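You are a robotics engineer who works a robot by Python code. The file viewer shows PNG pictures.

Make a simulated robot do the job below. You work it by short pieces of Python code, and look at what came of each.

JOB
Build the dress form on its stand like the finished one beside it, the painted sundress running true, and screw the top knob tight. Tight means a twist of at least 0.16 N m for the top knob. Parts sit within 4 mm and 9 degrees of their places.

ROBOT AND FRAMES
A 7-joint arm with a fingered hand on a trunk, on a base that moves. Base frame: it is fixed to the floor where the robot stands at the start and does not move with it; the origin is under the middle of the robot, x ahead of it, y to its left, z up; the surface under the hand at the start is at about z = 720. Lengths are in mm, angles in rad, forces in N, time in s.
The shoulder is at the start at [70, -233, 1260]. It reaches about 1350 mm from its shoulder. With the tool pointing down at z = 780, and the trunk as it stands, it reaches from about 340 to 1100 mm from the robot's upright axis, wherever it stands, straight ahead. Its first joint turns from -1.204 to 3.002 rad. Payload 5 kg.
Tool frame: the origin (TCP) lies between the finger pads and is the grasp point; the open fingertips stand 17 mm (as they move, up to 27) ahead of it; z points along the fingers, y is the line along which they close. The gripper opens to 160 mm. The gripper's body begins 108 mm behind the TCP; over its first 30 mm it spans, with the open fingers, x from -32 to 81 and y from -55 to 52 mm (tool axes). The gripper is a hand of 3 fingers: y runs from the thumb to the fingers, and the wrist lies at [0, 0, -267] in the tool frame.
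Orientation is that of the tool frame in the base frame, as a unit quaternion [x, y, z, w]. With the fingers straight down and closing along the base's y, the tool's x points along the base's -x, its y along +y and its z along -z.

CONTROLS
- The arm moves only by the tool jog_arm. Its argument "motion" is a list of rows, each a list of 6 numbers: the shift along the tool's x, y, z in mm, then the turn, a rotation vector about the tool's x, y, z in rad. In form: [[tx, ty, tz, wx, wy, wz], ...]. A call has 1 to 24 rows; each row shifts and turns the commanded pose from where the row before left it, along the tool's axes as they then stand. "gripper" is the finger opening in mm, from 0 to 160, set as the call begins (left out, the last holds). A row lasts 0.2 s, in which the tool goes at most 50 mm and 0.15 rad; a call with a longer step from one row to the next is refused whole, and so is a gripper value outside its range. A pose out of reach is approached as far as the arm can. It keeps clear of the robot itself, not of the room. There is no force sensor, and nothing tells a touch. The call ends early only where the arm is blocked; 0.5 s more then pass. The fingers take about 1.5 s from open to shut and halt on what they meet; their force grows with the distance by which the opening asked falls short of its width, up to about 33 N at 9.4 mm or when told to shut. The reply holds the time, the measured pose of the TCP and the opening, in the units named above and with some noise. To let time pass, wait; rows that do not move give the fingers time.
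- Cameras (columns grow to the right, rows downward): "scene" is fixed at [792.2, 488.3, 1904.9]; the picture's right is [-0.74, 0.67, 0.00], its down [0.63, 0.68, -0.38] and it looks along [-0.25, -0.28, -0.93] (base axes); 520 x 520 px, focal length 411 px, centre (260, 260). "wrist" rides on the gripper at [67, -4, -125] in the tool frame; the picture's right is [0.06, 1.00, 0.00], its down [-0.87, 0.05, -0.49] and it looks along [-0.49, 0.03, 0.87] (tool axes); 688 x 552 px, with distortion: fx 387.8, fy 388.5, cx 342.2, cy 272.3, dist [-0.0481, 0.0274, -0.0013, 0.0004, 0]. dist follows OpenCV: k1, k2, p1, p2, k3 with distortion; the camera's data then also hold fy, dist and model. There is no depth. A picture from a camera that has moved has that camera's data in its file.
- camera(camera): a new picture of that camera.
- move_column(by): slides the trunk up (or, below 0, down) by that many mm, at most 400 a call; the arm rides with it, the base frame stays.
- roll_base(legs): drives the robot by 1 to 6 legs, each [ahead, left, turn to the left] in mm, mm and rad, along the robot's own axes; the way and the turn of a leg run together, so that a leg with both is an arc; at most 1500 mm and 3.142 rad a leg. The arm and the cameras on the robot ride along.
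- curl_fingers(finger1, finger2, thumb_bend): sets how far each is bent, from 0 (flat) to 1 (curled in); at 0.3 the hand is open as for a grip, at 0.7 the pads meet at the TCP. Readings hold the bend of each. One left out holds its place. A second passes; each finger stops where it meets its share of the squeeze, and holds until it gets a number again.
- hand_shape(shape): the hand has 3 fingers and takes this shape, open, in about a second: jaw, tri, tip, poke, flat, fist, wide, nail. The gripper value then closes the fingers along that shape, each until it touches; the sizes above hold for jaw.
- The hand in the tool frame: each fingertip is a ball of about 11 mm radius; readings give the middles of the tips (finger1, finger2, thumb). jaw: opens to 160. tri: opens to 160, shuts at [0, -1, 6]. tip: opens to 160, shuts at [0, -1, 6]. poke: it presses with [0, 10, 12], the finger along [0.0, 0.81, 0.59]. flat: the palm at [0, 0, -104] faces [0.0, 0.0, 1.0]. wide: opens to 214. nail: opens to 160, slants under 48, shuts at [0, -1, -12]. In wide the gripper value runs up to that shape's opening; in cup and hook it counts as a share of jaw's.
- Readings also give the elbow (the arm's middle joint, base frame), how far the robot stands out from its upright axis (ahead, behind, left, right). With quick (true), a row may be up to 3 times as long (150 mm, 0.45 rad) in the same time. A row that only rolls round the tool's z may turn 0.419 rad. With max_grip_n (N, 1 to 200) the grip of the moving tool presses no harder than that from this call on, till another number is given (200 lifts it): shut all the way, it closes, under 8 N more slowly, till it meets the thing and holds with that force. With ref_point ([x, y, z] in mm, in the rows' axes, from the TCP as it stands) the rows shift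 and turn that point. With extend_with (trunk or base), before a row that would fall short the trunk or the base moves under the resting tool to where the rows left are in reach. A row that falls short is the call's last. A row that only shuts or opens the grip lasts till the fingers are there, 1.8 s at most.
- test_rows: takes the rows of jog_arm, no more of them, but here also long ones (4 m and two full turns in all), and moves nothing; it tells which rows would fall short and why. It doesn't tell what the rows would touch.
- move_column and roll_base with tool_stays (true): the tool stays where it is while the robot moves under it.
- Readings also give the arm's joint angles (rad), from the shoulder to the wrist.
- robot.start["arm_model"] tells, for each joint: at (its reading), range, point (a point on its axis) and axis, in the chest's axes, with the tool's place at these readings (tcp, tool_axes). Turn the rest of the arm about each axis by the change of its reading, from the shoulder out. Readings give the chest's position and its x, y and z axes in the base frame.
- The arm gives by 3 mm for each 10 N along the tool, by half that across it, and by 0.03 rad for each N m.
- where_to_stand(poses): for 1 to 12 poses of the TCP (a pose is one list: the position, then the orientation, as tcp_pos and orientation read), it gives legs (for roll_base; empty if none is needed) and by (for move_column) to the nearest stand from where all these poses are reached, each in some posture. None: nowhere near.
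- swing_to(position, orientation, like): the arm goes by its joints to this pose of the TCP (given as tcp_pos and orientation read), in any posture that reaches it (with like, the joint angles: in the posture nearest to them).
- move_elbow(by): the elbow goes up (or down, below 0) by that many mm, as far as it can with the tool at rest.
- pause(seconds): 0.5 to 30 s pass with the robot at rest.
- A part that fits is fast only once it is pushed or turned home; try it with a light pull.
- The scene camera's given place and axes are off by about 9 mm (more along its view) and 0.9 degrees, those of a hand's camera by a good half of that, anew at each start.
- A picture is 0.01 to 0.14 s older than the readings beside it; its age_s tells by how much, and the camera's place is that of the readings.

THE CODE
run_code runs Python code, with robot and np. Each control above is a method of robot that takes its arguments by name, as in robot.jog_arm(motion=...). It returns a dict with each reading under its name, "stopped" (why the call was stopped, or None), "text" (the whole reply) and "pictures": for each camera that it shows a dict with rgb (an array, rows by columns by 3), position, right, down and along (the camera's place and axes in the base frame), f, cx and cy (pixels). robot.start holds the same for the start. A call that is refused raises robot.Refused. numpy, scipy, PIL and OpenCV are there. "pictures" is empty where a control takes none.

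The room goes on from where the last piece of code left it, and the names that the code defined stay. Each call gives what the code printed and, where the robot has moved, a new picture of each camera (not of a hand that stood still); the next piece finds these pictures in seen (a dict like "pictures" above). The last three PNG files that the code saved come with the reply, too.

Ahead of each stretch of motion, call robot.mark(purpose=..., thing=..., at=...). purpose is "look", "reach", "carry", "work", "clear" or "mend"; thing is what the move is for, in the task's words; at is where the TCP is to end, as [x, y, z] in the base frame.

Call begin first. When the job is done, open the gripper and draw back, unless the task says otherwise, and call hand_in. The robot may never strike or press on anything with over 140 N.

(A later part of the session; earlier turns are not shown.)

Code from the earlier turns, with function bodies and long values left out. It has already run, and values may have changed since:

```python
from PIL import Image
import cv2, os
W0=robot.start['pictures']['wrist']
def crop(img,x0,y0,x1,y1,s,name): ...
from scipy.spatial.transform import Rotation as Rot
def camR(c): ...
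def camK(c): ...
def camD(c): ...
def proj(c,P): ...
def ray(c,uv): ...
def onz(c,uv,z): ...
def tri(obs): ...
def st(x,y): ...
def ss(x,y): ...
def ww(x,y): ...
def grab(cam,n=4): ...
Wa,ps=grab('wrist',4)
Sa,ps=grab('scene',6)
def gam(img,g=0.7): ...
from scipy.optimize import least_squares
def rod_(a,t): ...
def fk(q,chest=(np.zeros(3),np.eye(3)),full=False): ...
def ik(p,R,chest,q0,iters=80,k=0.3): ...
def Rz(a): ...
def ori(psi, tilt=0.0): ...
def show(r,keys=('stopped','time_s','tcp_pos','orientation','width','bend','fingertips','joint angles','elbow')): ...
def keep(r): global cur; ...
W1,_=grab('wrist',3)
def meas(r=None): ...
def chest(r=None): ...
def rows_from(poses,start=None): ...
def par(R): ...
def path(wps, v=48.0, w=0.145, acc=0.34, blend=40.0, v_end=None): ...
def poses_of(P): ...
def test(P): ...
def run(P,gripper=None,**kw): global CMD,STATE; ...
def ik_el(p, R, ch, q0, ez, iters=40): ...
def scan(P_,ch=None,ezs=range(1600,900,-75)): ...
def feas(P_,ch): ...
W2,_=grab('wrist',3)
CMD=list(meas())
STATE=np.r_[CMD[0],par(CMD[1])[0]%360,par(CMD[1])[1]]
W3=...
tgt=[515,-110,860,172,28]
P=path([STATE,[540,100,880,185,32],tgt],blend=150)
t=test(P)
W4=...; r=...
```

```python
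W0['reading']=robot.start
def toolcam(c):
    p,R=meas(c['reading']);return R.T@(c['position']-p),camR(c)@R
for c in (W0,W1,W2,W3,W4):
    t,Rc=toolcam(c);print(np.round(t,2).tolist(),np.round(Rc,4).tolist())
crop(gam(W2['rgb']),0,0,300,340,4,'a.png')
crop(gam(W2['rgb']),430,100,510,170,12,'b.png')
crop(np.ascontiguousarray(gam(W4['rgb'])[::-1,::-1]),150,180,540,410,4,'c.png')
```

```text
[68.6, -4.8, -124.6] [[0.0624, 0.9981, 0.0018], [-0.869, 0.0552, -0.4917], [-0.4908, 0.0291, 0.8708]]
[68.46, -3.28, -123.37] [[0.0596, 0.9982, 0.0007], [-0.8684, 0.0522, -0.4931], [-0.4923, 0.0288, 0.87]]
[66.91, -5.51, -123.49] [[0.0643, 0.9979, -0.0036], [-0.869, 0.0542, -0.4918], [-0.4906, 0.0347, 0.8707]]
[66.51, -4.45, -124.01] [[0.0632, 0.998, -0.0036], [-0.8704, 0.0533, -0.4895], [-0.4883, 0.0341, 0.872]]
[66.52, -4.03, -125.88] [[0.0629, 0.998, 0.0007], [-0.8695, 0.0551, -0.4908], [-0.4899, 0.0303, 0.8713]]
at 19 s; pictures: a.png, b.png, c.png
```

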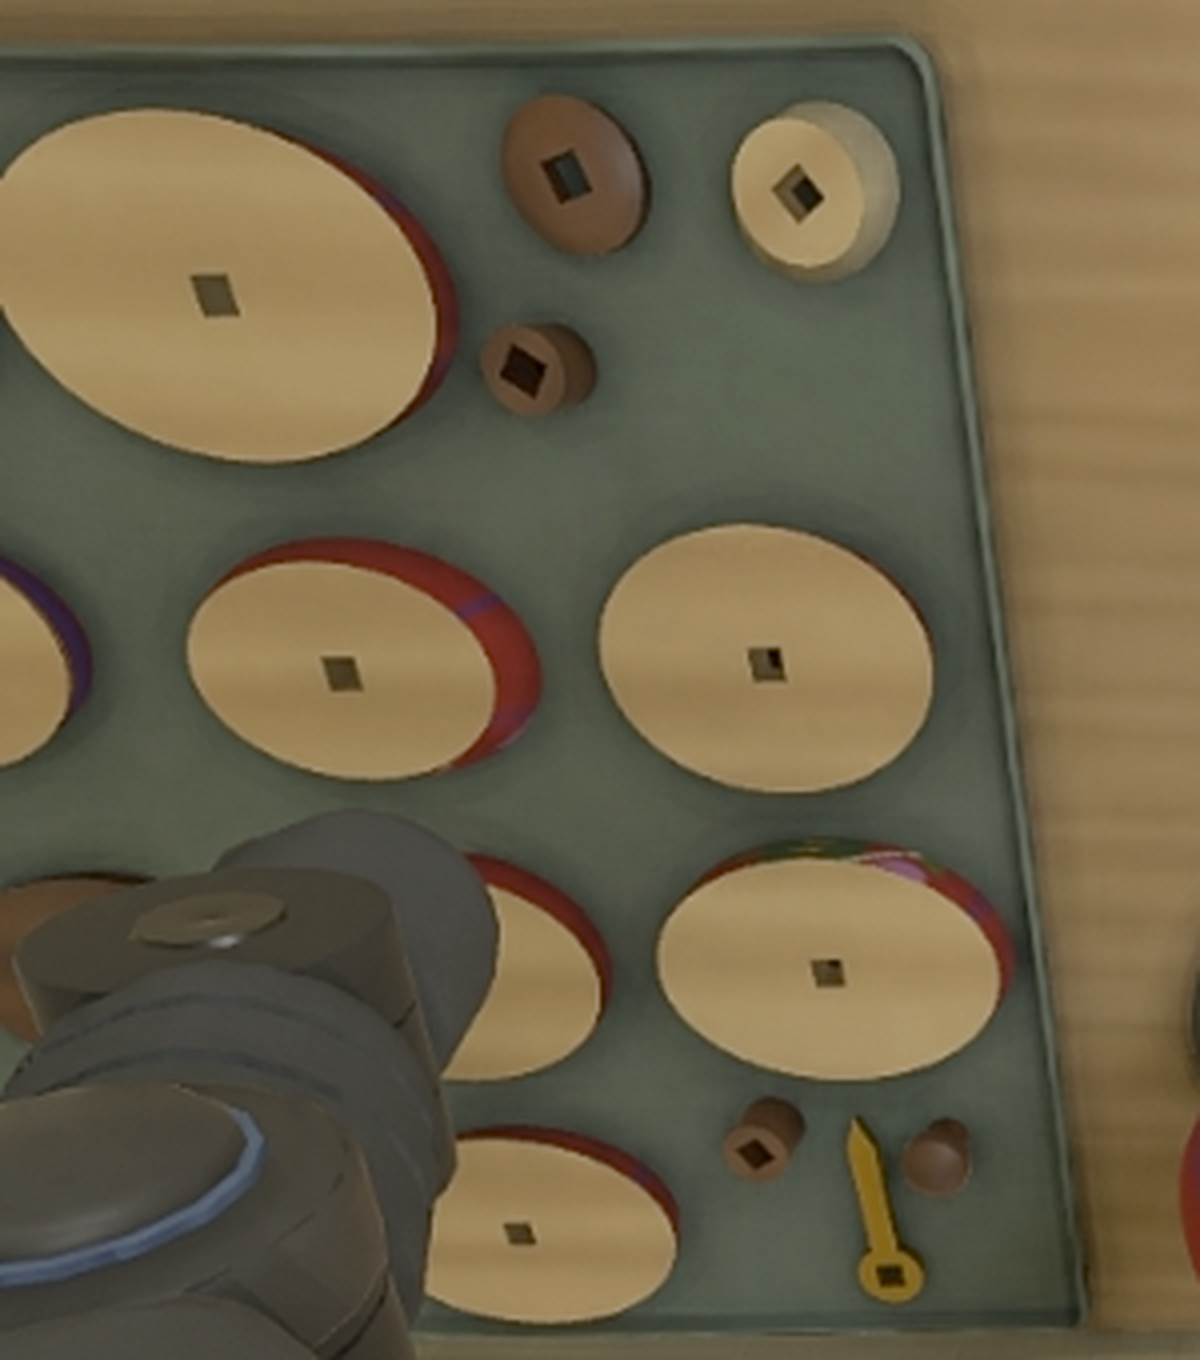

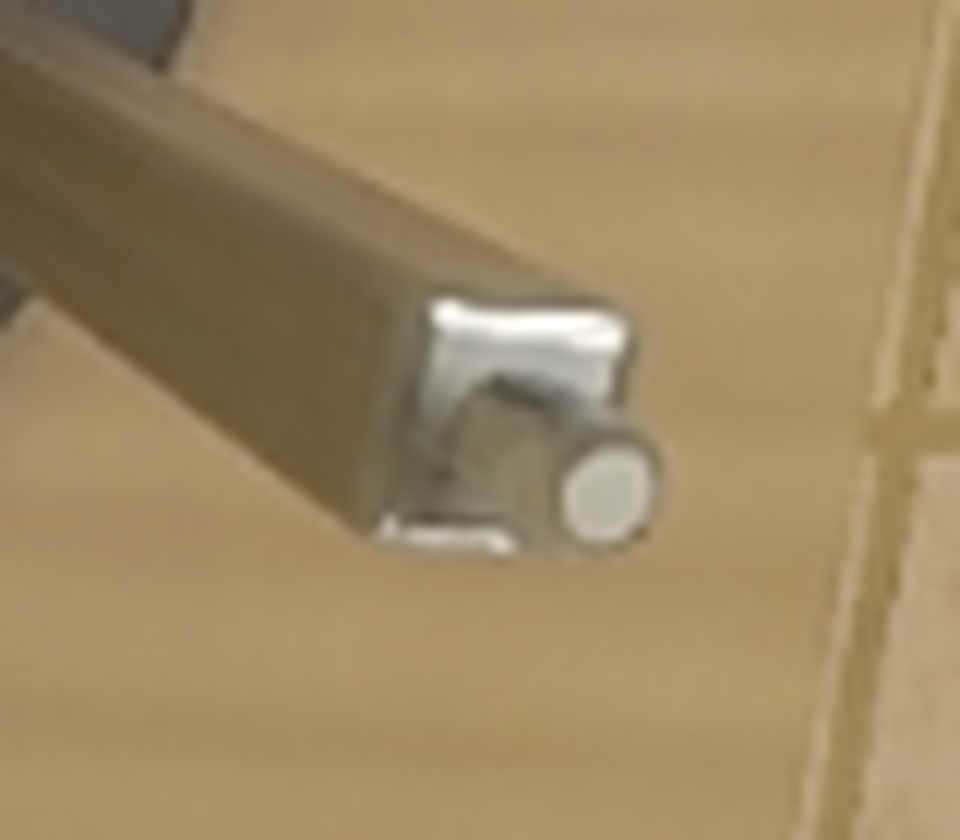

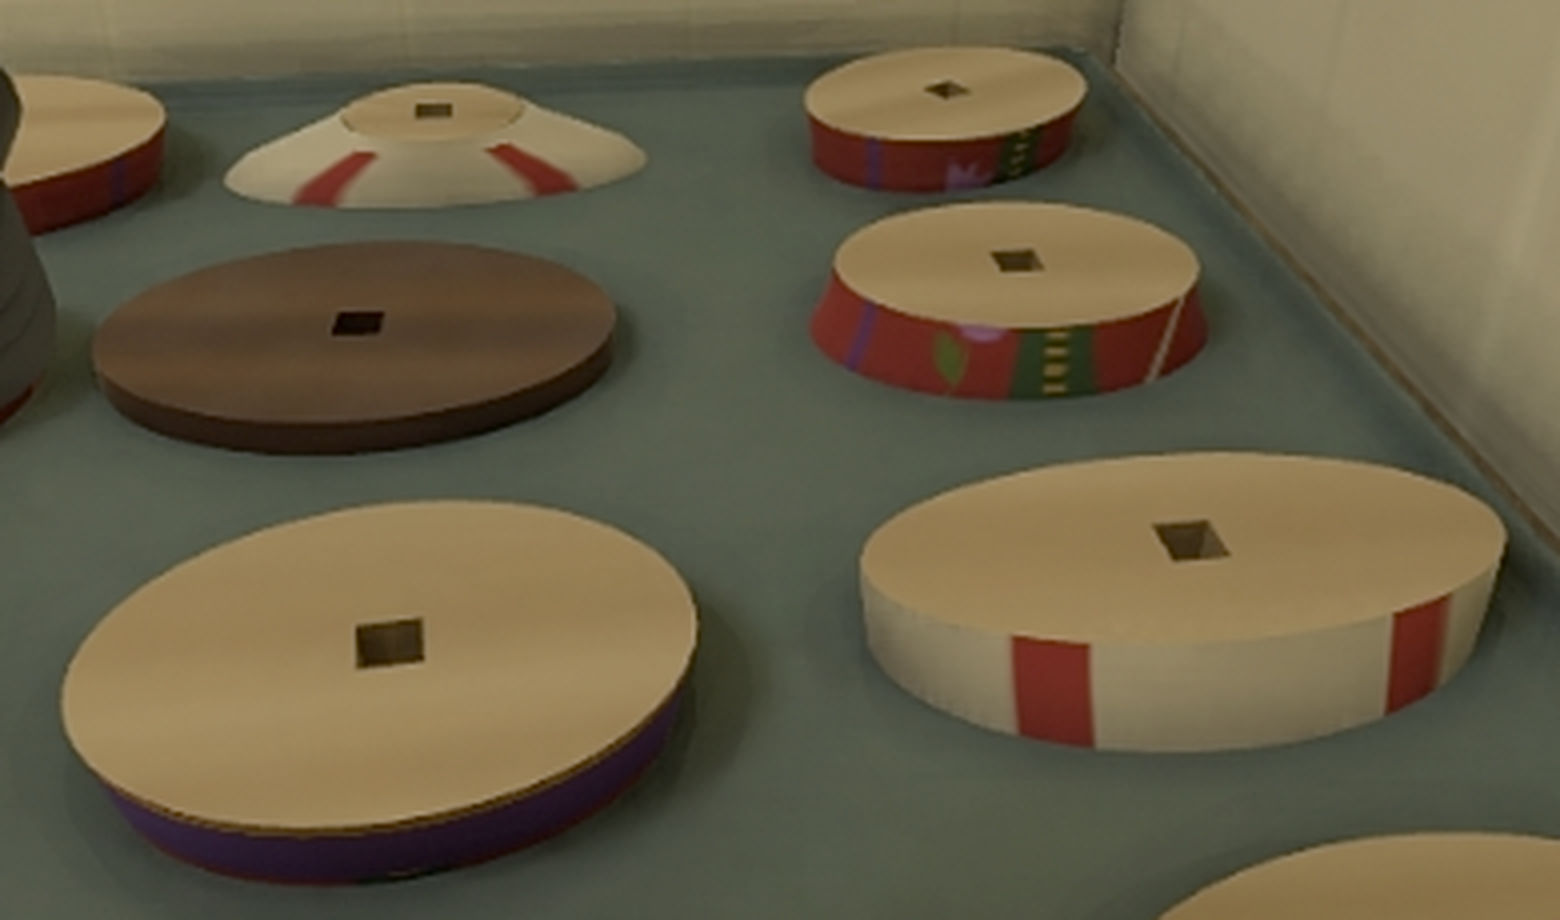

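```python
def w4(x,y): return np.array([x/4-.5+0.0,y/4-.5])
def fl(x,y): return np.array([688-x/2-.5,552-y/2-.5])
V={'S':Sa,'W0':Wa,'W1':W1,'W2':W2,'W3':W3,'W4':W4}
OBS=[]
def add(v,f,d):
    for k,p in d.items(): OBS.append((v,k,f(*p)))
add('S',st,{'1':(569,188),'2':(451,291),'3':(710,309),'4':(325,400),'5':(603,411),'6':(862,439),'7':(182,504),'8':(480,558),'9':(743,556),'10':(334,659),'11':(618,681),'12':(906,702),'13':(481,809),'14':(781,837),'cap':(1012,517),'neck':(1088,588),'sp1':(938,544),'sp2':(647,880),'ptr':(608,1015)})
add('S',ss,{'tip':(924,428)})
add('W0',ww,{'6':(121,154),'cap':(347,76),'neck':(499,87),'sp1':(318,201),'9':(198,388),'12':(464,382),'11':(258,569),'14':(492,565),'13':(301,713),'sp2':(445,668),'ptr':(519,733)})
add('W1',w4,{'6':(486,284),'cap':(846,163),'neck':(1082,180),'sp1':(794,358),'9':(582,664),'12':(1014,654),'11':(661,973),'14':(1052,966),'13':(719,1230),'sp2':(964,1149),'ptr':(1086,1270),'5':(150,648)})
add('W2',w4,{'6':(215,295),'cap':(566,176),'neck':(798,193),'sp1':(523,371),'9':(342,674),'12':(767,664),'14':(828,973),'13':(520,1233),'sp2':(755,1155),'ptr':(890,1275)})
add('W3',fl,{'12':(860,1067),'14':(886,739),'sp2':(1000,639),'ptr':(903,591)})
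add('W4',fl,{'1':(1064,902),'3':(474,989),'2':(895,630),'5':(494,681),'9':(41,702),'4':(808,490),'8':(479,521),'7':(773,404),'10':(517,414)})
OBS.append(('W1','tip',np.array([590+820/12-.5,95+490/12-.5])));OBS.append(('W2','tip',np.array([430+606/12-.5,100+493/12-.5])))
def adj(c,m,d=None):
    # m: mount error in the camera's own axes (mm, rad); d: pose error in base axes
    R=camR(c);q=dict(c);pos=c['position']+R.T@m[:3];R2=Rot.from_rotvec(m[3:6]).as_matrix().T@R
    if d is not None: pos=pos+d[:3];R2=R2@Rot.from_rotvec(d[3:]).as_matrix().T
    q.update(position=pos,right=R2[0],down=R2[1],along=R2[2]);return q
def ba(sp=0.3,sr=0.0005):
    names=sorted({o[1] for o in OBS});wv=[v for v in V if v!='S']
    X0=[]
    for n in names:
        ob=[(V[v],uv) for v,k,uv in OBS if k==n];X0.append(tri(ob)[0] if len(ob)>1 else onz(ob[0][0],ob[0][1],730)[0])
    x0=np.r_[np.zeros(12+6*len(wv)),np.ravel(X0)]
    def un(x):
        cams={'S':adj(V['S'],x[6:12])}
        for i,v in enumerate(wv): cams[v]=adj(V[v],x[:6],x[12+6*i:18+6*i])
        return cams,dict(zip(names,x[12+6*len(wv):].reshape(-1,3)))
    def res(x):
        cams,X=un(x);r=[]
        for v in V:
            o=[(k,uv) for vv,k,uv in OBS if vv==v]
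            if o: r.append(((proj(cams[v],[X[k] for k,_ in o])-np.array([u for _,u in o]))/0.3).ravel())
        r+=[x[:3]/3,x[3:6]/.006,x[6:9]/7,x[9:12]/.012,(x[12:12+6*len(wv)].reshape(-1,6)/np.r_[[sp]*3,[sr]*3]).ravel()]
        return np.concatenate(r)
    s=least_squares(res,x0,x_scale='jac',loss='soft_l1');return s,un(s.x)
for sp,sr in((0.05,0.0001),(0.7,0.002)):
    s,(CAMS,X)=ba(sp,sr);print('cost',s.cost,len(OBS));print(s.x[:3],s.x[3:6]*1000,s.x[6:9],s.x[9:12]*1000)
    print(s.x[12:42].reshape(-1,6)*[1,1,1,1000,1000,1000])
    print({k:np.round(v,1).tolist() for k,v in X.items()})
```

```text
cost 39.01679676489623 68
[5.1 1.6 1.1] [-2.3  9.6 -3.4] [ 7.8 -3.   9.9] [1.9 2.6 1.4]
[[-0.   0.  -0.   0.1  0.1  0. ]
 [ 0.1  0.   0.   0.1 -0.4  0.1]
 [-0.  -0.   0.  -0.1  0.1 -0.1]
 [ 0.  -0.   0.  -0.  -0.  -0. ]
 [ 0.  -0.   0.  -0.  -0.  -0. ]]
{'1': [522.8, -212.3, 742.2], '10': [888.0, -17.9, 742.6], '11': [747.3, 132.7, 742.6], '12': [606.7, 283.5, 743.0], '13': [874.1, 140.1, 743.5], '14': [733.2, 294.4, 742.2], '2': [648.9, -200.7, 742.2], '3': [508.5, -50.8, 741.8], '4': [775.8, -189.7, 741.9], '5': [625.1, -39.8, 741.6], '6': [494.9, 111.9, 743.0], '7': [902.9, -191.0, 742.8], '8': [764.3, -11.5, 732.1], '9': [620.9, 121.7, 741.5], 'cap': [451.9, 232.5, 735.2], 'neck': [451.8, 311.2, 744.1], 'ptr': [894.7, 303.9, 730.5], 'sp1': [510.5, 214.1, 748.7], 'sp2': [819.6, 256.2, 748.4], 'tip': [480.5, 569.1, 1112.0]}
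cost 14.716443391348069 68
[ 1.6  4.8 -0.4] [-0.3  6.3 -2.4] [ 4.1 -5.7  8.1] [2.8 3.  3.4]
[[ 0.1 -0.1 -0.2  0.8  1.   0.3]
 [ 0.1  0.2  0.3  0.8 -0.3  2.2]
 [-0.   0.1 -0.1  0.2 -0.  -0. ]
 [-0.1 -0.1 -0.  -0.2  0.  -2.8]
 [ 0.1 -0.1  0.1 -0.3 -0.6 -0.3]]
{'1': [522.6, -216.7, 745.6], '10': [888.3, -23.3, 745.6], '11': [748.0, 128.1, 745.1], '12': [607.3, 279.2, 746.4], '13': [874.6, 135.3, 746.6], '14': [733.8, 289.5, 745.3], '2': [648.6, -205.4, 745.5], '3': [508.6, -55.0, 745.4], '4': [775.6, -194.8, 745.2], '5': [625.9, -44.2, 744.6], '6': [495.4, 107.8, 746.6], '7': [902.8, -196.5, 745.9], '8': [764.6, -16.6, 735.3], '9': [621.6, 117.1, 744.7], 'cap': [452.7, 228.6, 739.6], 'neck': [452.8, 307.2, 748.6], 'ptr': [895.4, 298.6, 733.2], 'sp1': [511.2, 210.1, 752.9], 'sp2': [820.4, 250.9, 751.1], 'tip': [482.4, 564.9, 1115.7]}
at 19 s; pictures: none, as the robot has not moved
```

```python
from scipy.ndimage import map_coordinates, gaussian_filter
s,(CAMS,X)=ba(0.3,0.001);print(s.x[:3],s.x[3:6]*1000)
def samp(c,P,img=None):
    img=c['rgb'] if img is None else img
    uv=proj(c,P.reshape(-1,3));front=((P.reshape(-1,3)-c['position'])@c['along'])>10
    q=(P.reshape(-1,3)-c['position'])@camR(c).T;front&=np.hypot(q[:,0],q[:,1])<1.5*np.abs(q[:,2])
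    o=np.stack([map_coordinates(img[...,k].astype(float),[uv[:,1],uv[:,0]],order=3 if len(uv)>20000 else 1,cval=0) for k in range(3)],-1)*front[:,None]
    return o.reshape(P.shape[:-1]+(3,))
def ortho(c,x0,x1,y0,y1,z,s=2.):
    # picture: up = +x, left = +y
    xs=np.arange(x1,x0,-1/s);ys=np.arange(y1,y0,-1/s);G=np.stack(np.meshgrid(xs,ys,indexing='ij'),-1);G=np.concatenate([G,np.full(G.shape[:2]+(1,),z)],-1)
    return np.clip(samp(c,G),0,255).astype(np.uint8)
im=gam(ortho(CAMS['S'],400,1000,-320,380,743.5,2)).copy()
for k,p in X.items():
    cv2.putText(im,k,(int((380-p[1])*2)+15,int((1000-p[0])*2)),0,0.9,(255,255,255),2)
for x in range(400,1000,100): cv2.line(im,(0,(1000-x)*2),(20,(1000-x)*2),(255,255,0),1);cv2.putText(im,str(x),(22,(1000-x)*2),0,0.5,(255,255,0),1)
for y in range(-300,380,100): cv2.line(im,((380-y)*2,0),((380-y)*2,20),(255,255,0),1);cv2.putText(im,str(y),((380-y)*2,35),0,0.5,(255,255,0),1)
Image.fromarray(im).save('a.png')
def ell(p,t): # p: cx,cy,z,a,b,yaw (the minor axis points along yaw)
    u=np.array([np.cos(p[5]),np.sin(p[5])]);v=np.array([-u[1],u[0]])
    xy=p[:2]+np.outer(p[4]*np.cos(t),u)+np.outer(p[3]*np.sin(t),v);return np.c_[xy,np.full(len(t),p[2])]
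FM=np.zeros((552,688),np.uint8)
cv2.fillPoly(FM,[np.array([(0,230),(55,205),(95,195),(130,220),(120,330),(150,552),(0,552)]),np.array([(688,215),(600,190),(545,195),(540,260),(518,275),(525,400),(495,552),(688,552)])],1)
def edgepts(c,center,z,rmin,rmax,mask=None,n=120):
    t=np.linspace(0,2*np.pi,n,endpoint=False);rr=np.arange(rmin,rmax,.25)
    G=np.stack([center[0]+np.outer(np.cos(t),rr),center[1]+np.outer(np.sin(t),rr),np.full((n,len(rr)),z)],-1)
    I=samp(c,G);g=I[...,1];out=[]
    uv=proj(c,G.reshape(-1,3)).reshape(n,-1,2);H,Wd=c['rgb'].shape[:2]
    for i in range(n):
        ref=np.median(g[i,:30]);lo=np.where(g[i]<0.7*ref)[0]
        if ref<60 or not len(lo):continue
        j=lo[0]
        if j<12 or j>len(rr)-12:continue
        hi=np.median(g[i,max(0,j-28):j-10]);low=np.min(g[i,j:j+16]);m=(hi+low)/2;jj=j-12+np.where(g[i,j-12:j+16]<m)[0][0]
        f=(g[i,jj-1]-m)/(g[i,jj-1]-g[i,jj]+1e-9);u=uv[i,jj-1]*(1-f)+uv[i,jj]*f
        if not(4<u[0]<Wd-5 and 4<u[1]<H-5):continue
        if mask is not None and mask[int(u[1]),int(u[0])]:continue
        out.append(u)
    return np.array(out)
def fit_ell(xy,c0):
    def res(p):
        d=xy-p[:2];u=d@[np.cos(p[4]),np.sin(p[4])];v=d@[-np.sin(p[4]),np.cos(p[4])]
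        r=np.sqrt((u/p[3])**2+(v/p[2])**2);return (r-1)*np.hypot(u,v)/r
    s=least_squares(res,[c0[0],c0[1],65,48,0],loss='cauchy',f_scale=.5);return s.x,np.median(np.abs(s.fun))
ELL={}
for k in map(str,[12,14,13,9,1,4,7,5,11,6,3,2]):
    for v in V:
        if not any(o[0]==v and o[1]==k for o in OBS):continue
        e=edgepts(CAMS[v],X[k],743.5,14,90,None if v=='S' else FM)
        if len(e)<60:continue
        h=onz(CAMS[v],[o[2] for o in OBS if o[0]==v and o[1]==k],743.5)[0]
        p,m=fit_ell(onz(CAMS[v],e,743.5)[:,:2],X[k]);ELL.setdefault(k,{})[v]=p
        print(k,v,len(e),'c',p[:2],'2a,2b',2*p[2:4],'yaw %.1f'%np.degrees(p[4]),'hole-c',h[:2]-p[:2],'res %.2f'%m)
```

```text
[ 3.   5.2 -0.4] [ 0.6  7.5 -2.7]
12 S 120 c [606.5 280.8] 2a,2b [125.1 100.2] yaw 5.1 hole-c [-0.1 -0.2] res 0.23
12 W0 120 c [608.6 280.3] 2a,2b [124.8  99.7] yaw 5.1 hole-c [-0.5  0. ] res 0.08
12 W1 120 c [608.3 280.3] 2a,2b [124.4  99.4] yaw 4.9 hole-c [-0.4  0.1] res 0.08
12 W2 120 c [608.2 279.9] 2a,2b [124.5  99.5] yaw 5.0 hole-c [-0.2  0.1] res 0.10
12 W3 63 c [608.9 280.7] 2a,2b [125.2  99.8] yaw 5.3 hole-c [0.4 0.1] res 0.05
14 S 120 c [733.  291.7] 2a,2b [142.6 100.9] yaw -714.8 hole-c [0.7 0.3] res 0.18
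14 W0 120 c [735.3 291.3] 2a,2b [141.9 100. ] yaw 5.0 hole-c [-0.6 -0.8] res 0.10
14 W1 120 c [734.7 291.1] 2a,2b [141.6  99.8] yaw 5.1 hole-c [-0.3  0. ] res 0.11
14 W2 120 c [734.7 290.8] 2a,2b [141.6 100.1] yaw 5.1 hole-c [-0.3 -0.1] res 0.11
14 W3 120 c [736.  291.4] 2a,2b [142.3 100.3] yaw 5.3 hole-c [0.3 0.2] res 0.08
13 S 120 c [875.4 136.3] 2a,2b [143.4 102.1] yaw -174.6 hole-c [-0.8  0.1] res 0.17
13 W0 90 c [877.7 135.7] 2a,2b [142.7 101.8] yaw 5.5 hole-c [ 0.  -0.1] res 0.15
13 W1 120 c [876.7 135.9] 2a,2b [142.9 101.4] yaw 5.4 hole-c [-0.4 -0. ] res 0.14
13 W2 69 c [876.4 136. ] 2a,2b [142.1 101.1] yaw 725.2 hole-c [-0.7 -0.2] res 0.13
9 S 120 c [620.6 119.4] 2a,2b [115.5  82.2] yaw -2154.5 hole-c [ 0.5 -0.8] res 0.20
9 W0 81 c [622.7 118.4] 2a,2b [115.2  81.7] yaw 365.1 hole-c [-0.9 -0.3] res 0.06
9 W1 120 c [622.3 118.8] 2a,2b [114.9  81.5] yaw -534.9 hole-c [-0.5 -0.4] res 0.12
9 W2 120 c [622.2 118.5] 2a,2b [114.9  81.5] yaw -535.0 hole-c [-0.1 -0.1] res 0.09
1 S 120 c [ 522.3 -214.6] 2a,2b [133.   93.2] yaw 5.4 hole-c [-0.1 -1.2] res 0.18
1 W4 120 c [ 523.8 -215.8] 2a,2b [133.2  92.7] yaw 5.0 hole-c [ 0.2 -0.4] res 0.05
4 S 120 c [ 775.4 -193.1] 2a,2b [103.4  74.8] yaw -534.4 hole-c [ 0.1 -0.9] res 0.22
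4 W4 120 c [ 777.9 -193.7] 2a,2b [102.8  74.5] yaw -2334.8 hole-c [0.3 0.4] res 0.12
7 S 120 c [ 903.4 -195.1] 2a,2b [109.1  80.3] yaw 31.4 hole-c [-0.5 -0.8] res 0.24
7 W4 120 c [ 905.5 -195.4] 2a,2b [108.4  79.8] yaw 30.3 hole-c [2.1 0.3] res 0.20
5 S 120 c [624.7 -42.5] 2a,2b [116.6  90.1] yaw 8.6 hole-c [-0.2 -0.3] res 0.21
5 W1 100 c [626.3 -42.9] 2a,2b [116.7  89.4] yaw -531.3 hole-c [-0.  -0.1] res 0.09
5 W4 120 c [626.7 -42.4] 2a,2b [116.7  89.6] yaw -531.6 hole-c [0.4 0.3] res 0.06
11 S 120 c [747.2 130.1] 2a,2b [131.2  95.8] yaw 5.0 hole-c [ 0.6 -0.3] res 0.22
11 W0 63 c [749.5 129.2] 2a,2b [131.2  94.9] yaw 5.4 hole-c [-0.5 -0.1] res 0.09
11 W1 106 c [748.7 129.6] 2a,2b [130.8  94.7] yaw 5.1 hole-c [-0.3 -0.4] res 0.13
6 S 120 c [494.2 108.3] 2a,2b [146.8 105. ] yaw -1795.2 hole-c [-0.   0.1] res 0.22
6 W0 99 c [495.8 107.5] 2a,2b [146.5 104.4] yaw 5.1 hole-c [-0.2 -0.2] res 0.06
6 W1 120 c [495.9 108. ] 2a,2b [146.3 104.2] yaw -1795.0 hole-c [-0.3 -0.1] res 0.09
6 W2 104 c [495.7 107.6] 2a,2b [146.2 104.2] yaw 5.0 hole-c [-0.1 -0.1] res 0.08
3 S 120 c [508.1 -52.9] 2a,2b [137.6  81. ] yaw 5.3 hole-c [ 0.3 -1.6] res 0.28
3 W4 75 c [509.3 -53.1] 2a,2b [136.4  81.3] yaw 4.9 hole-c [0.4 0.3] res 0.07
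2 S 120 c [ 646.5 -201.6] 2a,2b [145.5  66.7] yaw 7.1 hole-c [ 1.9 -3. ] res 0.66
2 W4 120 c [ 637.3 -200.9] 2a,2b [138.   89.3] yaw 12.4 hole-c [13.8 -3.6] res 1.70
at 19 s; pictures: a.png
```

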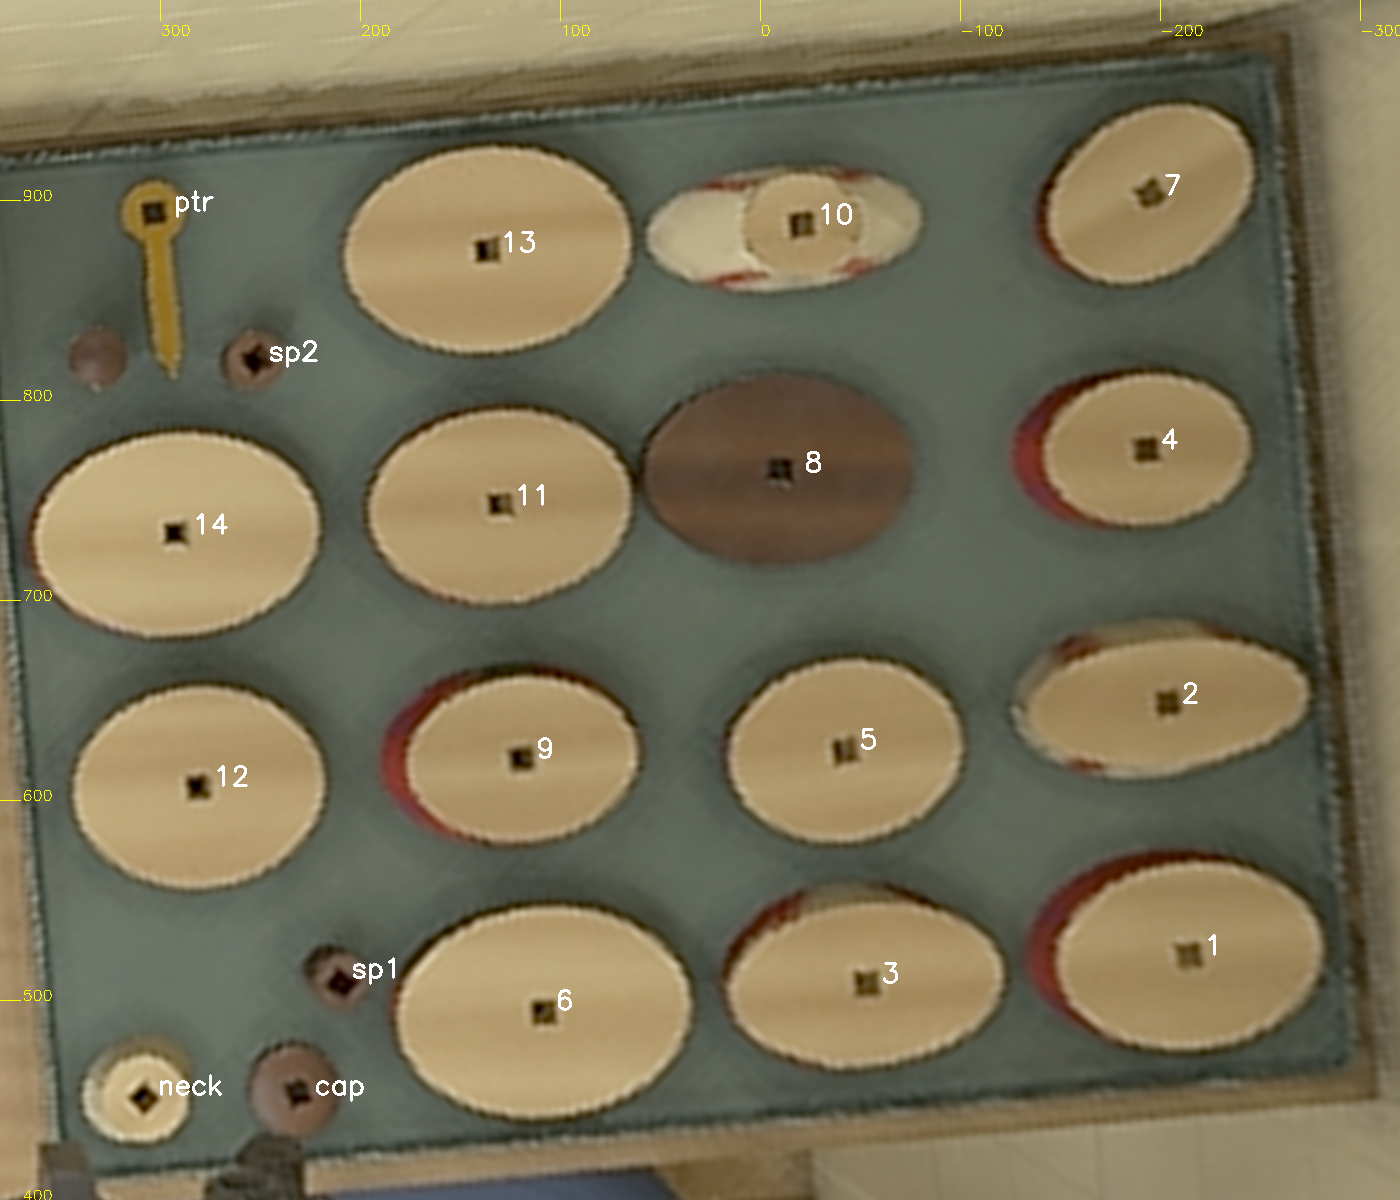

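```python
YAW=np.radians(5.1);UX=np.array([np.cos(YAW),np.sin(YAW),0]);UY=np.array([-np.sin(YAW),np.cos(YAW),0]);UZ=np.array([0,0,1.])
def plane_img(c,o,ax,ay,w,h,s=1.):
    a=np.arange(0,w,1/s);b=np.arange(0,h,1/s);G=o+a[None,:,None]*ax+b[:,None,None]*ay
    return np.clip(samp(c,G),0,255).astype(np.uint8)
def enh(im):
    g=im.astype(float).mean(-1);g=g-gaussian_filter(g,12);return np.clip(128+g*14,0,255).astype(np.uint8)
rows=[]
for d in (960,985,1010):
    rows.append(np.hstack([enh(plane_img(CAMS[v],d*UX+UY*500+UZ*1050,-UY,-UZ,900,380,.5)) for v in('W1','W3','W4')]))
Image.fromarray(np.vstack(rows)).save('a.png')
# correlation of the wall pattern between views against the wall's distance
def wallscore(d,v1,v2,y0,y1,z0=760,z1=1000):
    A=[plane_img(CAMS[v],d*UX+UY*y0+UZ*z1,-UY,-UZ,y0-y1,z1-z0,.5).astype(float).mean(-1) for v in(v1,v2)]
    A=[gaussian_filter(a,1)-gaussian_filter(a,5) for a in A];A=[a[8:-8,8:-8] for a in A];return (A[0]*A[1]).sum()/np.sqrt((A[0]**2).sum()*(A[1]**2).sum())
for d in range(940,1040,5): print(d,'%.2f %.2f'%(wallscore(d,'W1','W3',330,120),wallscore(d,'W0','W3',330,150)))
print('corner',[ (np.round(p@UX),np.round(p@UY),round(p[2])) for p in [CAMS['W4']['position']+ray(CAMS['W4'],fl(*uv))[0]*((d-CAMS['W4']['position']@UX)/(ray(CAMS['W4'],fl(*uv))[0]@UX)) for d in(960,985) for uv in((862,380),(908,20))]])
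for k in X: print(k,np.round([X[k]@UX,X[k]@UY,X[k][2]],1))
```

```text
940 0.01 0.04
945 0.02 0.11
950 0.01 0.23
955 -0.02 0.40
960 -0.07 0.52
965 -0.20 0.38
970 -0.10 -0.08
975 0.39 -0.50
980 0.43 -0.48
985 -0.08 -0.32
990 -0.25 -0.16
995 -0.15 -0.05
1000 -0.04 0.01
1005 0.01 0.05
1010 0.02 0.05
1015 0.03 0.04
1020 0.03 0.03
1025 0.03 0.01
1030 0.02 -0.00
1035 0.01 -0.01
corner [(np.float64(960.0), np.float64(-369.0), 732), (np.float64(960.0), np.float64(-366.0), 974), (np.float64(985.0), np.float64(-379.0), 723), (np.float64(985.0), np.float64(-376.0), 975)]
1 [ 501.5 -260.4  745.6]
10 [ 882.7 -100.   745.3]
11 [756.3  63.1 745.3]
12 [629.8 225.8 746.3]
13 [883.   59.2 746.5]
14 [756.5 225.1 745.4]
2 [ 628.  -260.3  745.4]
3 [501.9 -98.2 745.5]
4 [ 755.4 -260.9  744.9]
5 [619.6 -97.8 744.5]
6 [503.1  65.2 747. ]
7 [ 881.9 -273.7  745.5]
8 [760.1 -82.4 735.1]
9 [629.5  63.3 744.8]
cap [471.2 189.2 739.9]
neck [478.3 267.5 749. ]
ptr [918.  220.  733.3]
sp1 [527.8 165.7 753.2]
sp2 [839.2 179.1 751.3]
tip [ 530.9  521.4 1115.6]
at 19 s; pictures: a.png
```

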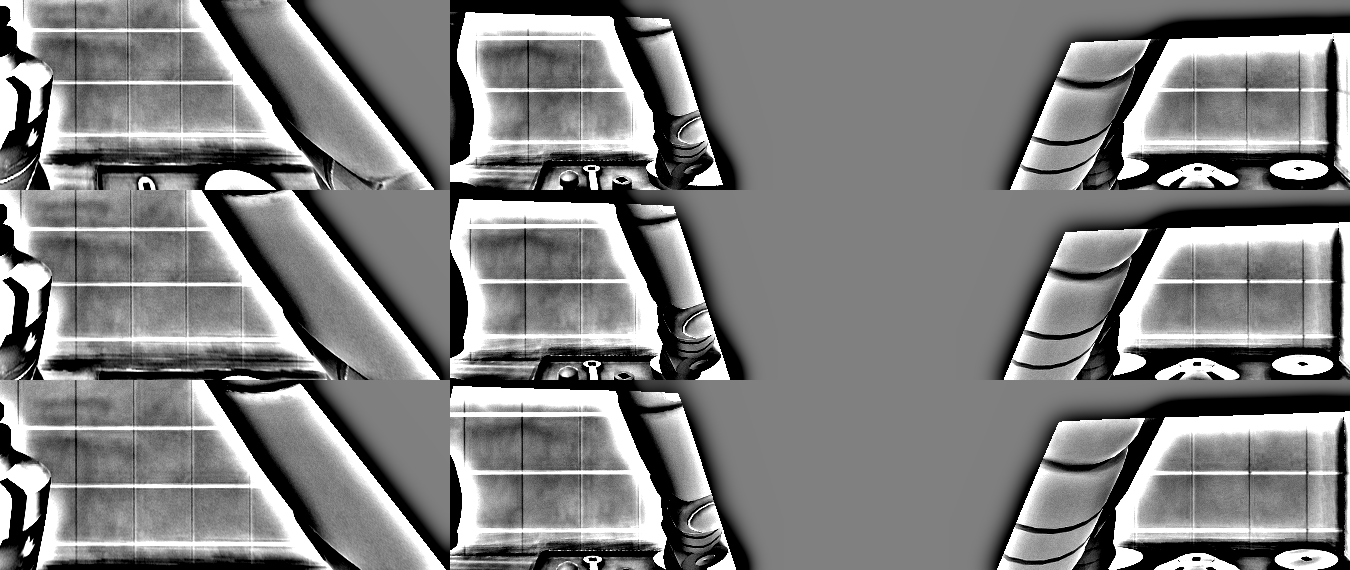

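```python
# model axis from the knob and the base disc
def w_b(x,y): return np.array([340+x/4-.5,200+y/4-.5])
print(tri([(CAMS['W1'],w_b(485,1078)),(CAMS['W2'],np.array([349.5,471.5])),(CAMS['S'],ss(330,850))]))
def overlay(c,curves,box,s,name=None,g=0.7):
    x0,y0,x1,y1=box;im=np.array(Image.fromarray(gam(c['rgb'],g)[y0:y1,x0:x1]).resize(((x1-x0)*s,(y1-y0)*s),Image.BICUBIC))
    for P,col in curves:
        uv=(proj(c,P)-[x0,y0]+.5)*s-.5
        for u in uv:
            if np.all(np.abs(u)<5000): cv2.circle(im,(int(round(u[0]*16)),int(round(u[1]*16))),16,col,-1,cv2.LINE_AA,4)
    if name: Image.fromarray(im).save(name)
    return im
def circ(x,y,z,r,n=60): t=np.linspace(0,2*np.pi,n,endpoint=False);return np.c_[x+r*np.cos(t),y+r*np.sin(t),np.full(n,z)]
def sq(x,y,z,h,yaw,n=6):
    c=np.array([[1,1],[-1,1],[-1,-1],[1,-1],[1,1.]])*h;P=np.concatenate([np.linspace(c[i],c[i+1],n,endpoint=False) for i in range(4)])@Rz(yaw)[:2,:2].T
    return np.c_[P+[x,y],np.full(len(P),z)]
MX,MY=759.5,516.
ims=[]
for v in('W3','W0','W1','W2'):
    c=CAMS[v];d=np.array([MX,MY,0])-c['position'];d[2]=0;d/=np.linalg.norm(d);ax=np.cross(d,UZ)
    im=gam(plane_img(c,np.array([MX,MY,1170])-ax*90,ax,-UZ,180,490,2.)).copy()
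    for z in range(700,1170,20): cv2.line(im,(0,(1170-z)*2),(12,(1170-z)*2),(255,255,0),1);cv2.putText(im,str(z),(14,(1170-z)*2+4),0,0.4,(255,255,0),1)
    cv2.line(im,(180,0),(180,980),(0,255,255),1);ims.append(im)
Image.fromarray(np.hstack(ims)).save('a.png')
ims=[]
for v,k in(('W0','sp1'),('W2','sp1'),('W3','sp2'),('W0','sp2')):
    c=CAMS[v];u=proj(c,X[k]-[0,0,12])[0].astype(int);p=X[k]
    ims.append(overlay(c,[(circ(p[0],p[1],752.5,14.5,30),(0,255,0)),(circ(p[0],p[1],724.5,14.5,30),(0,255,255))],(u[0]-30,u[1]-30,u[0]+30,u[1]+30),6))
Image.fromarray(np.hstack(ims)).save('b.png')
```

```text
(array([ 751.8,  520. , 1124.8]), [array([-0.3, -0. ]), array([-0.1,  0.1]), array([0.2, 0.1])])
at 19 s; pictures: a.png, b.png
```

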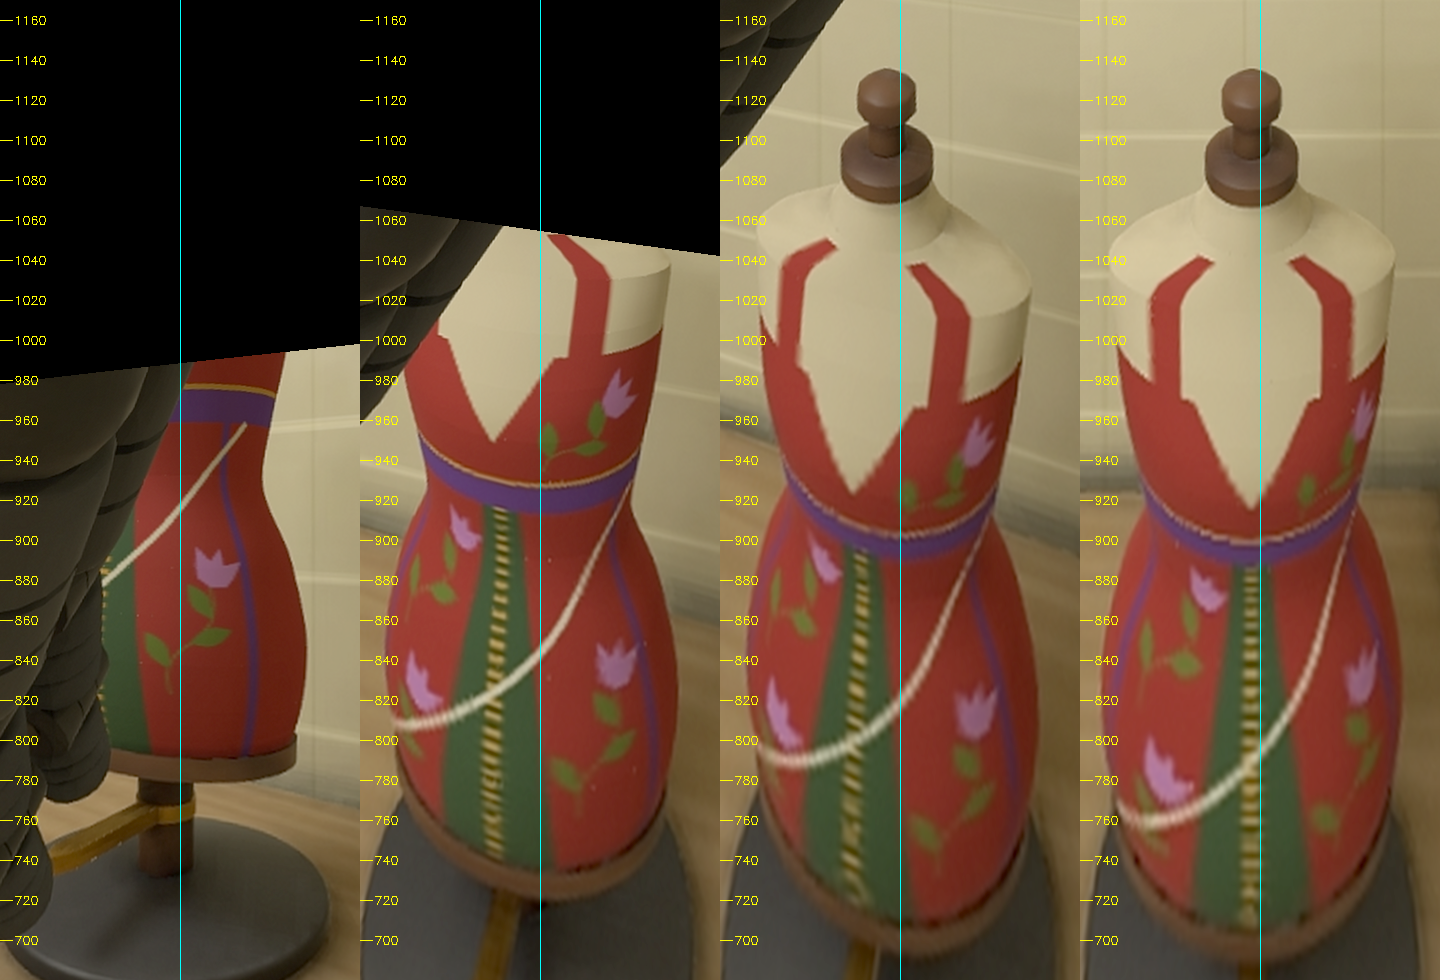

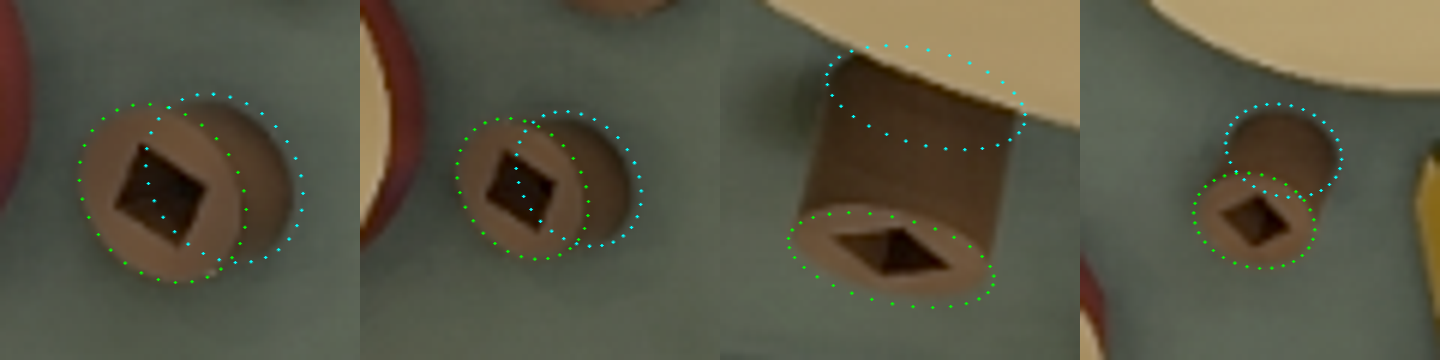

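```python
for tgt in ([480,170,835,172,17],[495,175,835,168,20],[510,180,835,165,22]):
    P=path([STATE,tgt]);t=test(P);print(t['text'])
    if 'every row' in t['text']: break
if 'every row' in t['text']:
    robot.mark(purpose='reach',thing='lower spacer',at=[511,210,742])
    r=run(P)
    W5,_=grab('wrist',4);W5['reading']=cur
    crop(np.ascontiguousarray(gam(W5['rgb'])[::-1,::-1]),0,0,688,552,2,'a.png')
```

```text
every row is in reach
fingertips at the last pose, as now bent (base frame): [[481.0, 261.0, 825.0], [509.0, 257.0, 834.0], [469.0, 79.0, 829.0]]
t 20.9 pos [480.5 169.6 834.8] err [ 0.5 -0.4 -0.2] rot err mrad [ 4.5 -1.3  0.7] w 159.7 q [1.379, 1.353, -2.028, 2.417, -1.011, -0.78, 1.173] elbow [306.5, -214.0, 1347.8]
at 21 s; pictures: scene, wrist, a.png
```

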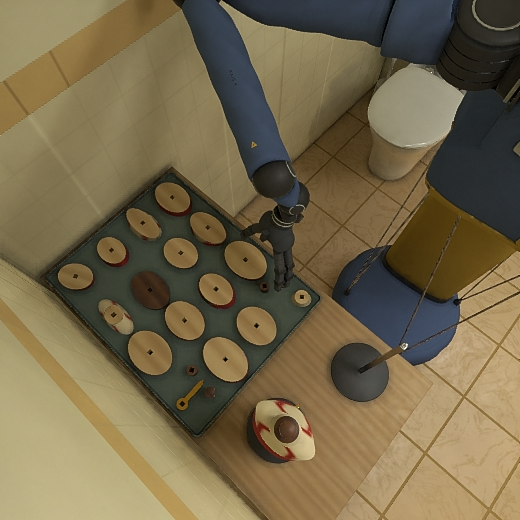

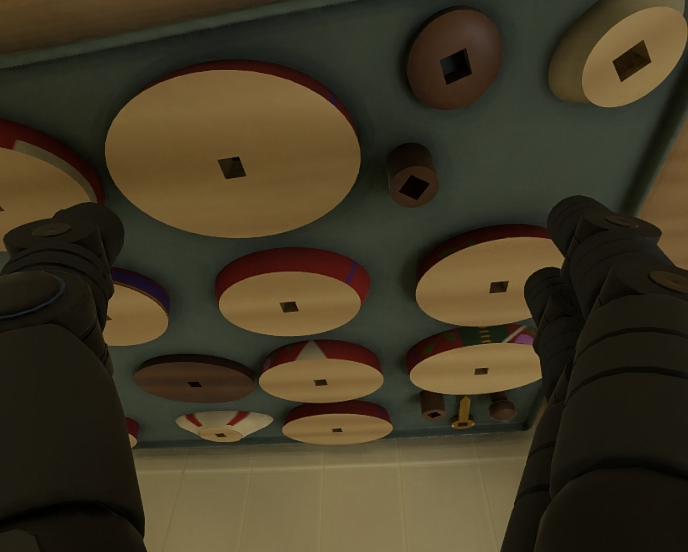

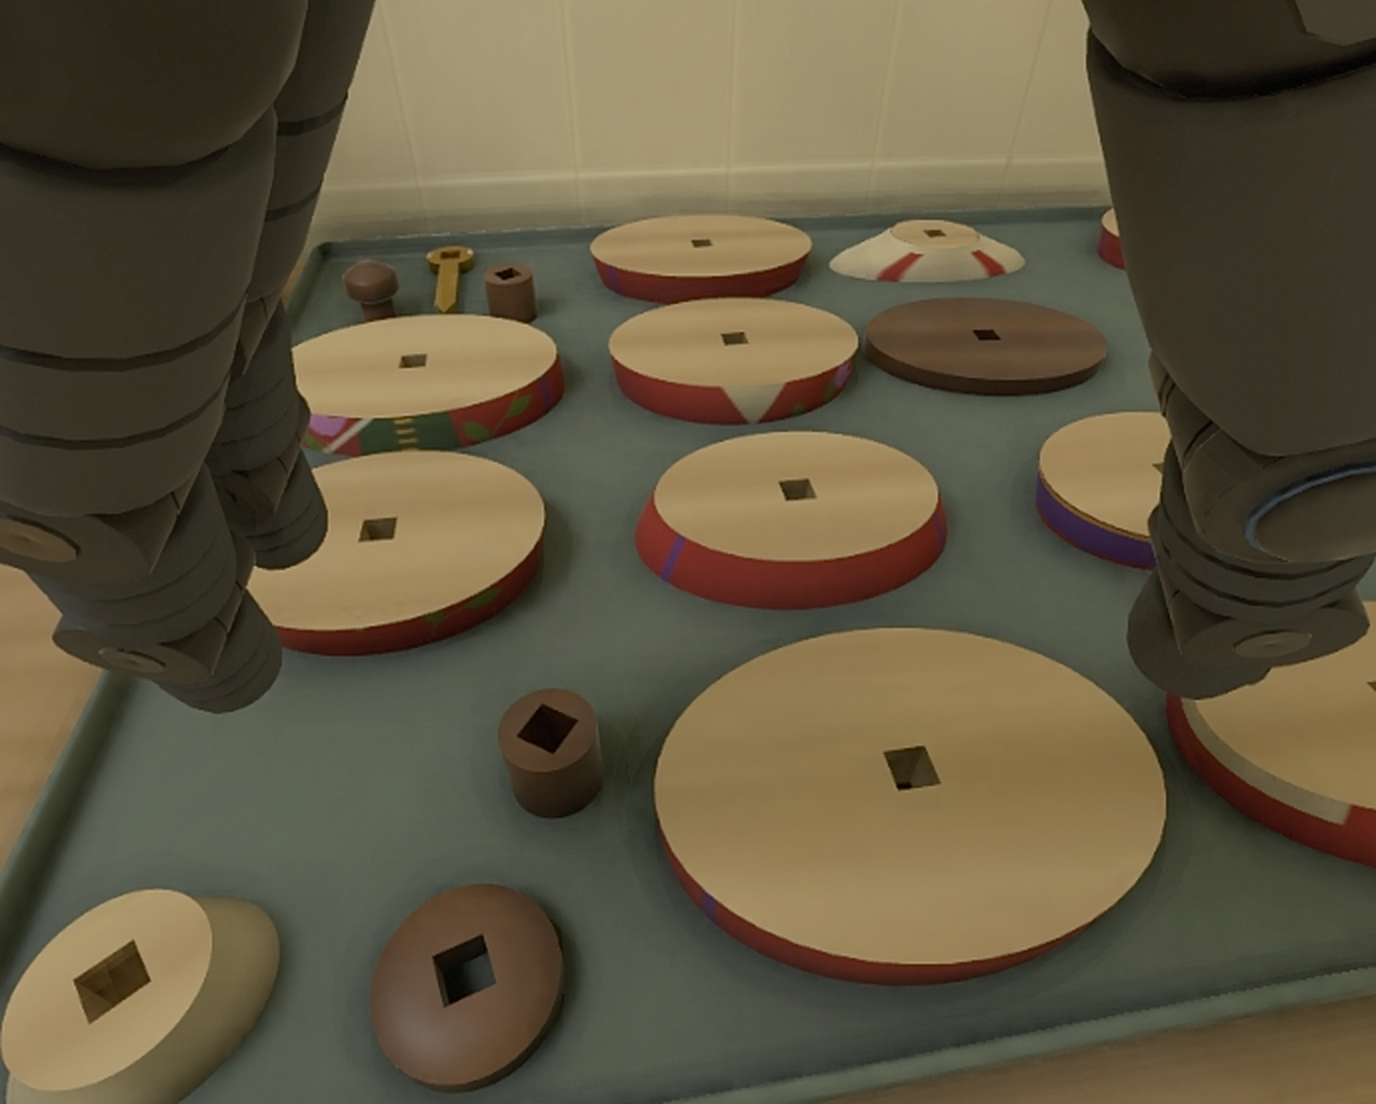

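```python
V['W5']=W5
add('W5',fl,{'6':(912,767),'9':(797,489),'12':(378,529),'14':(413,361),'11':(734,338),'13':(701,243),'8':(986,334),'10':(933,233),'sp1':(548,728),'sp2':(507,273),'ptr':(450,255),'neck':(112,981)})
def refine_slices(views,ks,z):
    global OBS
    for v in views:
        for k in ks:
            e=edgepts(CAMS[v],X[k],z,14,90,None if v=='S' else FM)
            if len(e)<75:continue
            p,m=fit_ell(onz(CAMS[v],e,z)[:,:2],X[k])
            if m>.3 or np.linalg.norm(p[:2]-X[k][:2])>3:continue
            OBS=[o for o in OBS if not(o[0]==v and o[1]==k)]+[(v,k,proj(CAMS[v],[p[0],p[1],z])[0])]
s,(CAMS,X)=ba(0.3,0.001)
SL=list(map(str,[12,14,13,9,1,4,7,5,11,6,3]))
refine_slices(V,SL,np.mean([X[k][2] for k in SL]))
for sp,sr in((0.05,0.0001),(0.7,0.002),(0.3,0.001)):
    s,(CAMS,X)=ba(sp,sr);print('cost',s.cost,len(OBS),s.x[:3],s.x[3:6]*1000,[round(X[k][2],1) for k in SL],X['sp1'],X['tip'])
print(s.x[12:48].reshape(-1,6)*[1,1,1,1000,1000,1000])
cs=onz(CAMS['W5'],[fl(545,703),fl(578,721),fl(550,753),fl(518,735)],X['sp1'][2]);print(cs)
d=np.diff(np.r_[cs,cs[:1]],axis=0);print(np.degrees(np.arctan2(d[:,1],d[:,0]))%90,np.linalg.norm(d,axis=1))
tgt=[511,214,800,105,24]
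P=path([STATE,tgt]);t=test(P);print(t['text'])
if 'every row' in t['text']:
    r=run(P,gripper=44);print(r['fingertips'],r['bend'])
    W6,_=grab('wrist',4);W6['reading']=cur
    crop(np.ascontiguousarray(gam(W6['rgb'])[::-1,::-1]),0,0,688,552,2,'a.png')
```

```text
cost 59.19306179315396 80 [ 0.9  0.6 -0.6] [-3.9  9.5 -2.8] [np.float64(742.1), np.float64(742.1), np.float64(743.1), np.float64(742.8), np.float64(740.0), np.float64(741.6), np.float64(741.9), np.float64(741.4), np.float64(743.0), np.float64(741.7), np.float64(740.1)] [510.3 208.8 747.6] [ 479.5  565.  1113. ]
cost 20.233206831918764 80 [ 1.7  3.7 -0.6] [-1.7  6.3 -2. ] [np.float64(743.7), np.float64(743.5), np.float64(743.7), np.float64(743.8), np.float64(743.2), np.float64(743.9), np.float64(743.9), np.float64(743.6), np.float64(743.9), np.float64(743.2), np.float64(743.2)] [511.4 209.2 749.7] [ 481.9  565.6 1114.7]
cost 27.53532746232892 80 [ 2.1  3.6 -0.7] [-2.1  7.5 -1.9] [np.float64(743.9), np.float64(743.8), np.float64(744.1), np.float64(744.1), np.float64(742.8), np.float64(743.8), np.float64(743.9), np.float64(743.6), np.float64(744.1), np.float64(743.4), np.float64(743.0)] [511.3 209.9 749.8] [ 481.6  566.  1114.6]
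[[ 0.1 -0.  -0.4  0.6  0.7  0.2]
 [ 0.1  0.1  0.1  0.4 -0.3  2. ]
 [-0.1  0.1  0.   0.2 -0.1  0. ]
 [-0.  -0.3  0.1 -0.5 -0.4 -1.4]
 [ 0.4 -0.1  0.1 -0.1 -0.5 -0.5]
 [-0.7  0.5  0.   0.4  0.4 -0.3]]
[[520.1 211.2 749.8]
 [513.2 201.4 749.8]
 [503.1 208.8 749.8]
 [509.5 218.2 749.8]]
[54.9 53.8 55.4 56.7] [12.  12.5 11.3 12.6]
every row is in reach
fingertips at the last pose, as now bent (base frame): [[595.0, 249.0, 788.0], [603.0, 222.0, 801.0], [423.0, 189.0, 795.0]]
t 23.6 pos [511.4 216.3 799.4] err [ 0.4  2.3 -0.6] rot err mrad [4.4 4.9 4.1] w 43.1 q [1.52, 0.759, -2.239, 2.229, -1.461, -0.532, 3.025] elbow [558.1, 0.3, 1344.0]
[[15.0, 31.1, 5.5], [-14.9, 30.8, 5.9], [0.4, -32.2, 5.1]] [0.6, 0.6, 0.59]
at 24 s; pictures: scene, wrist, a.png
```

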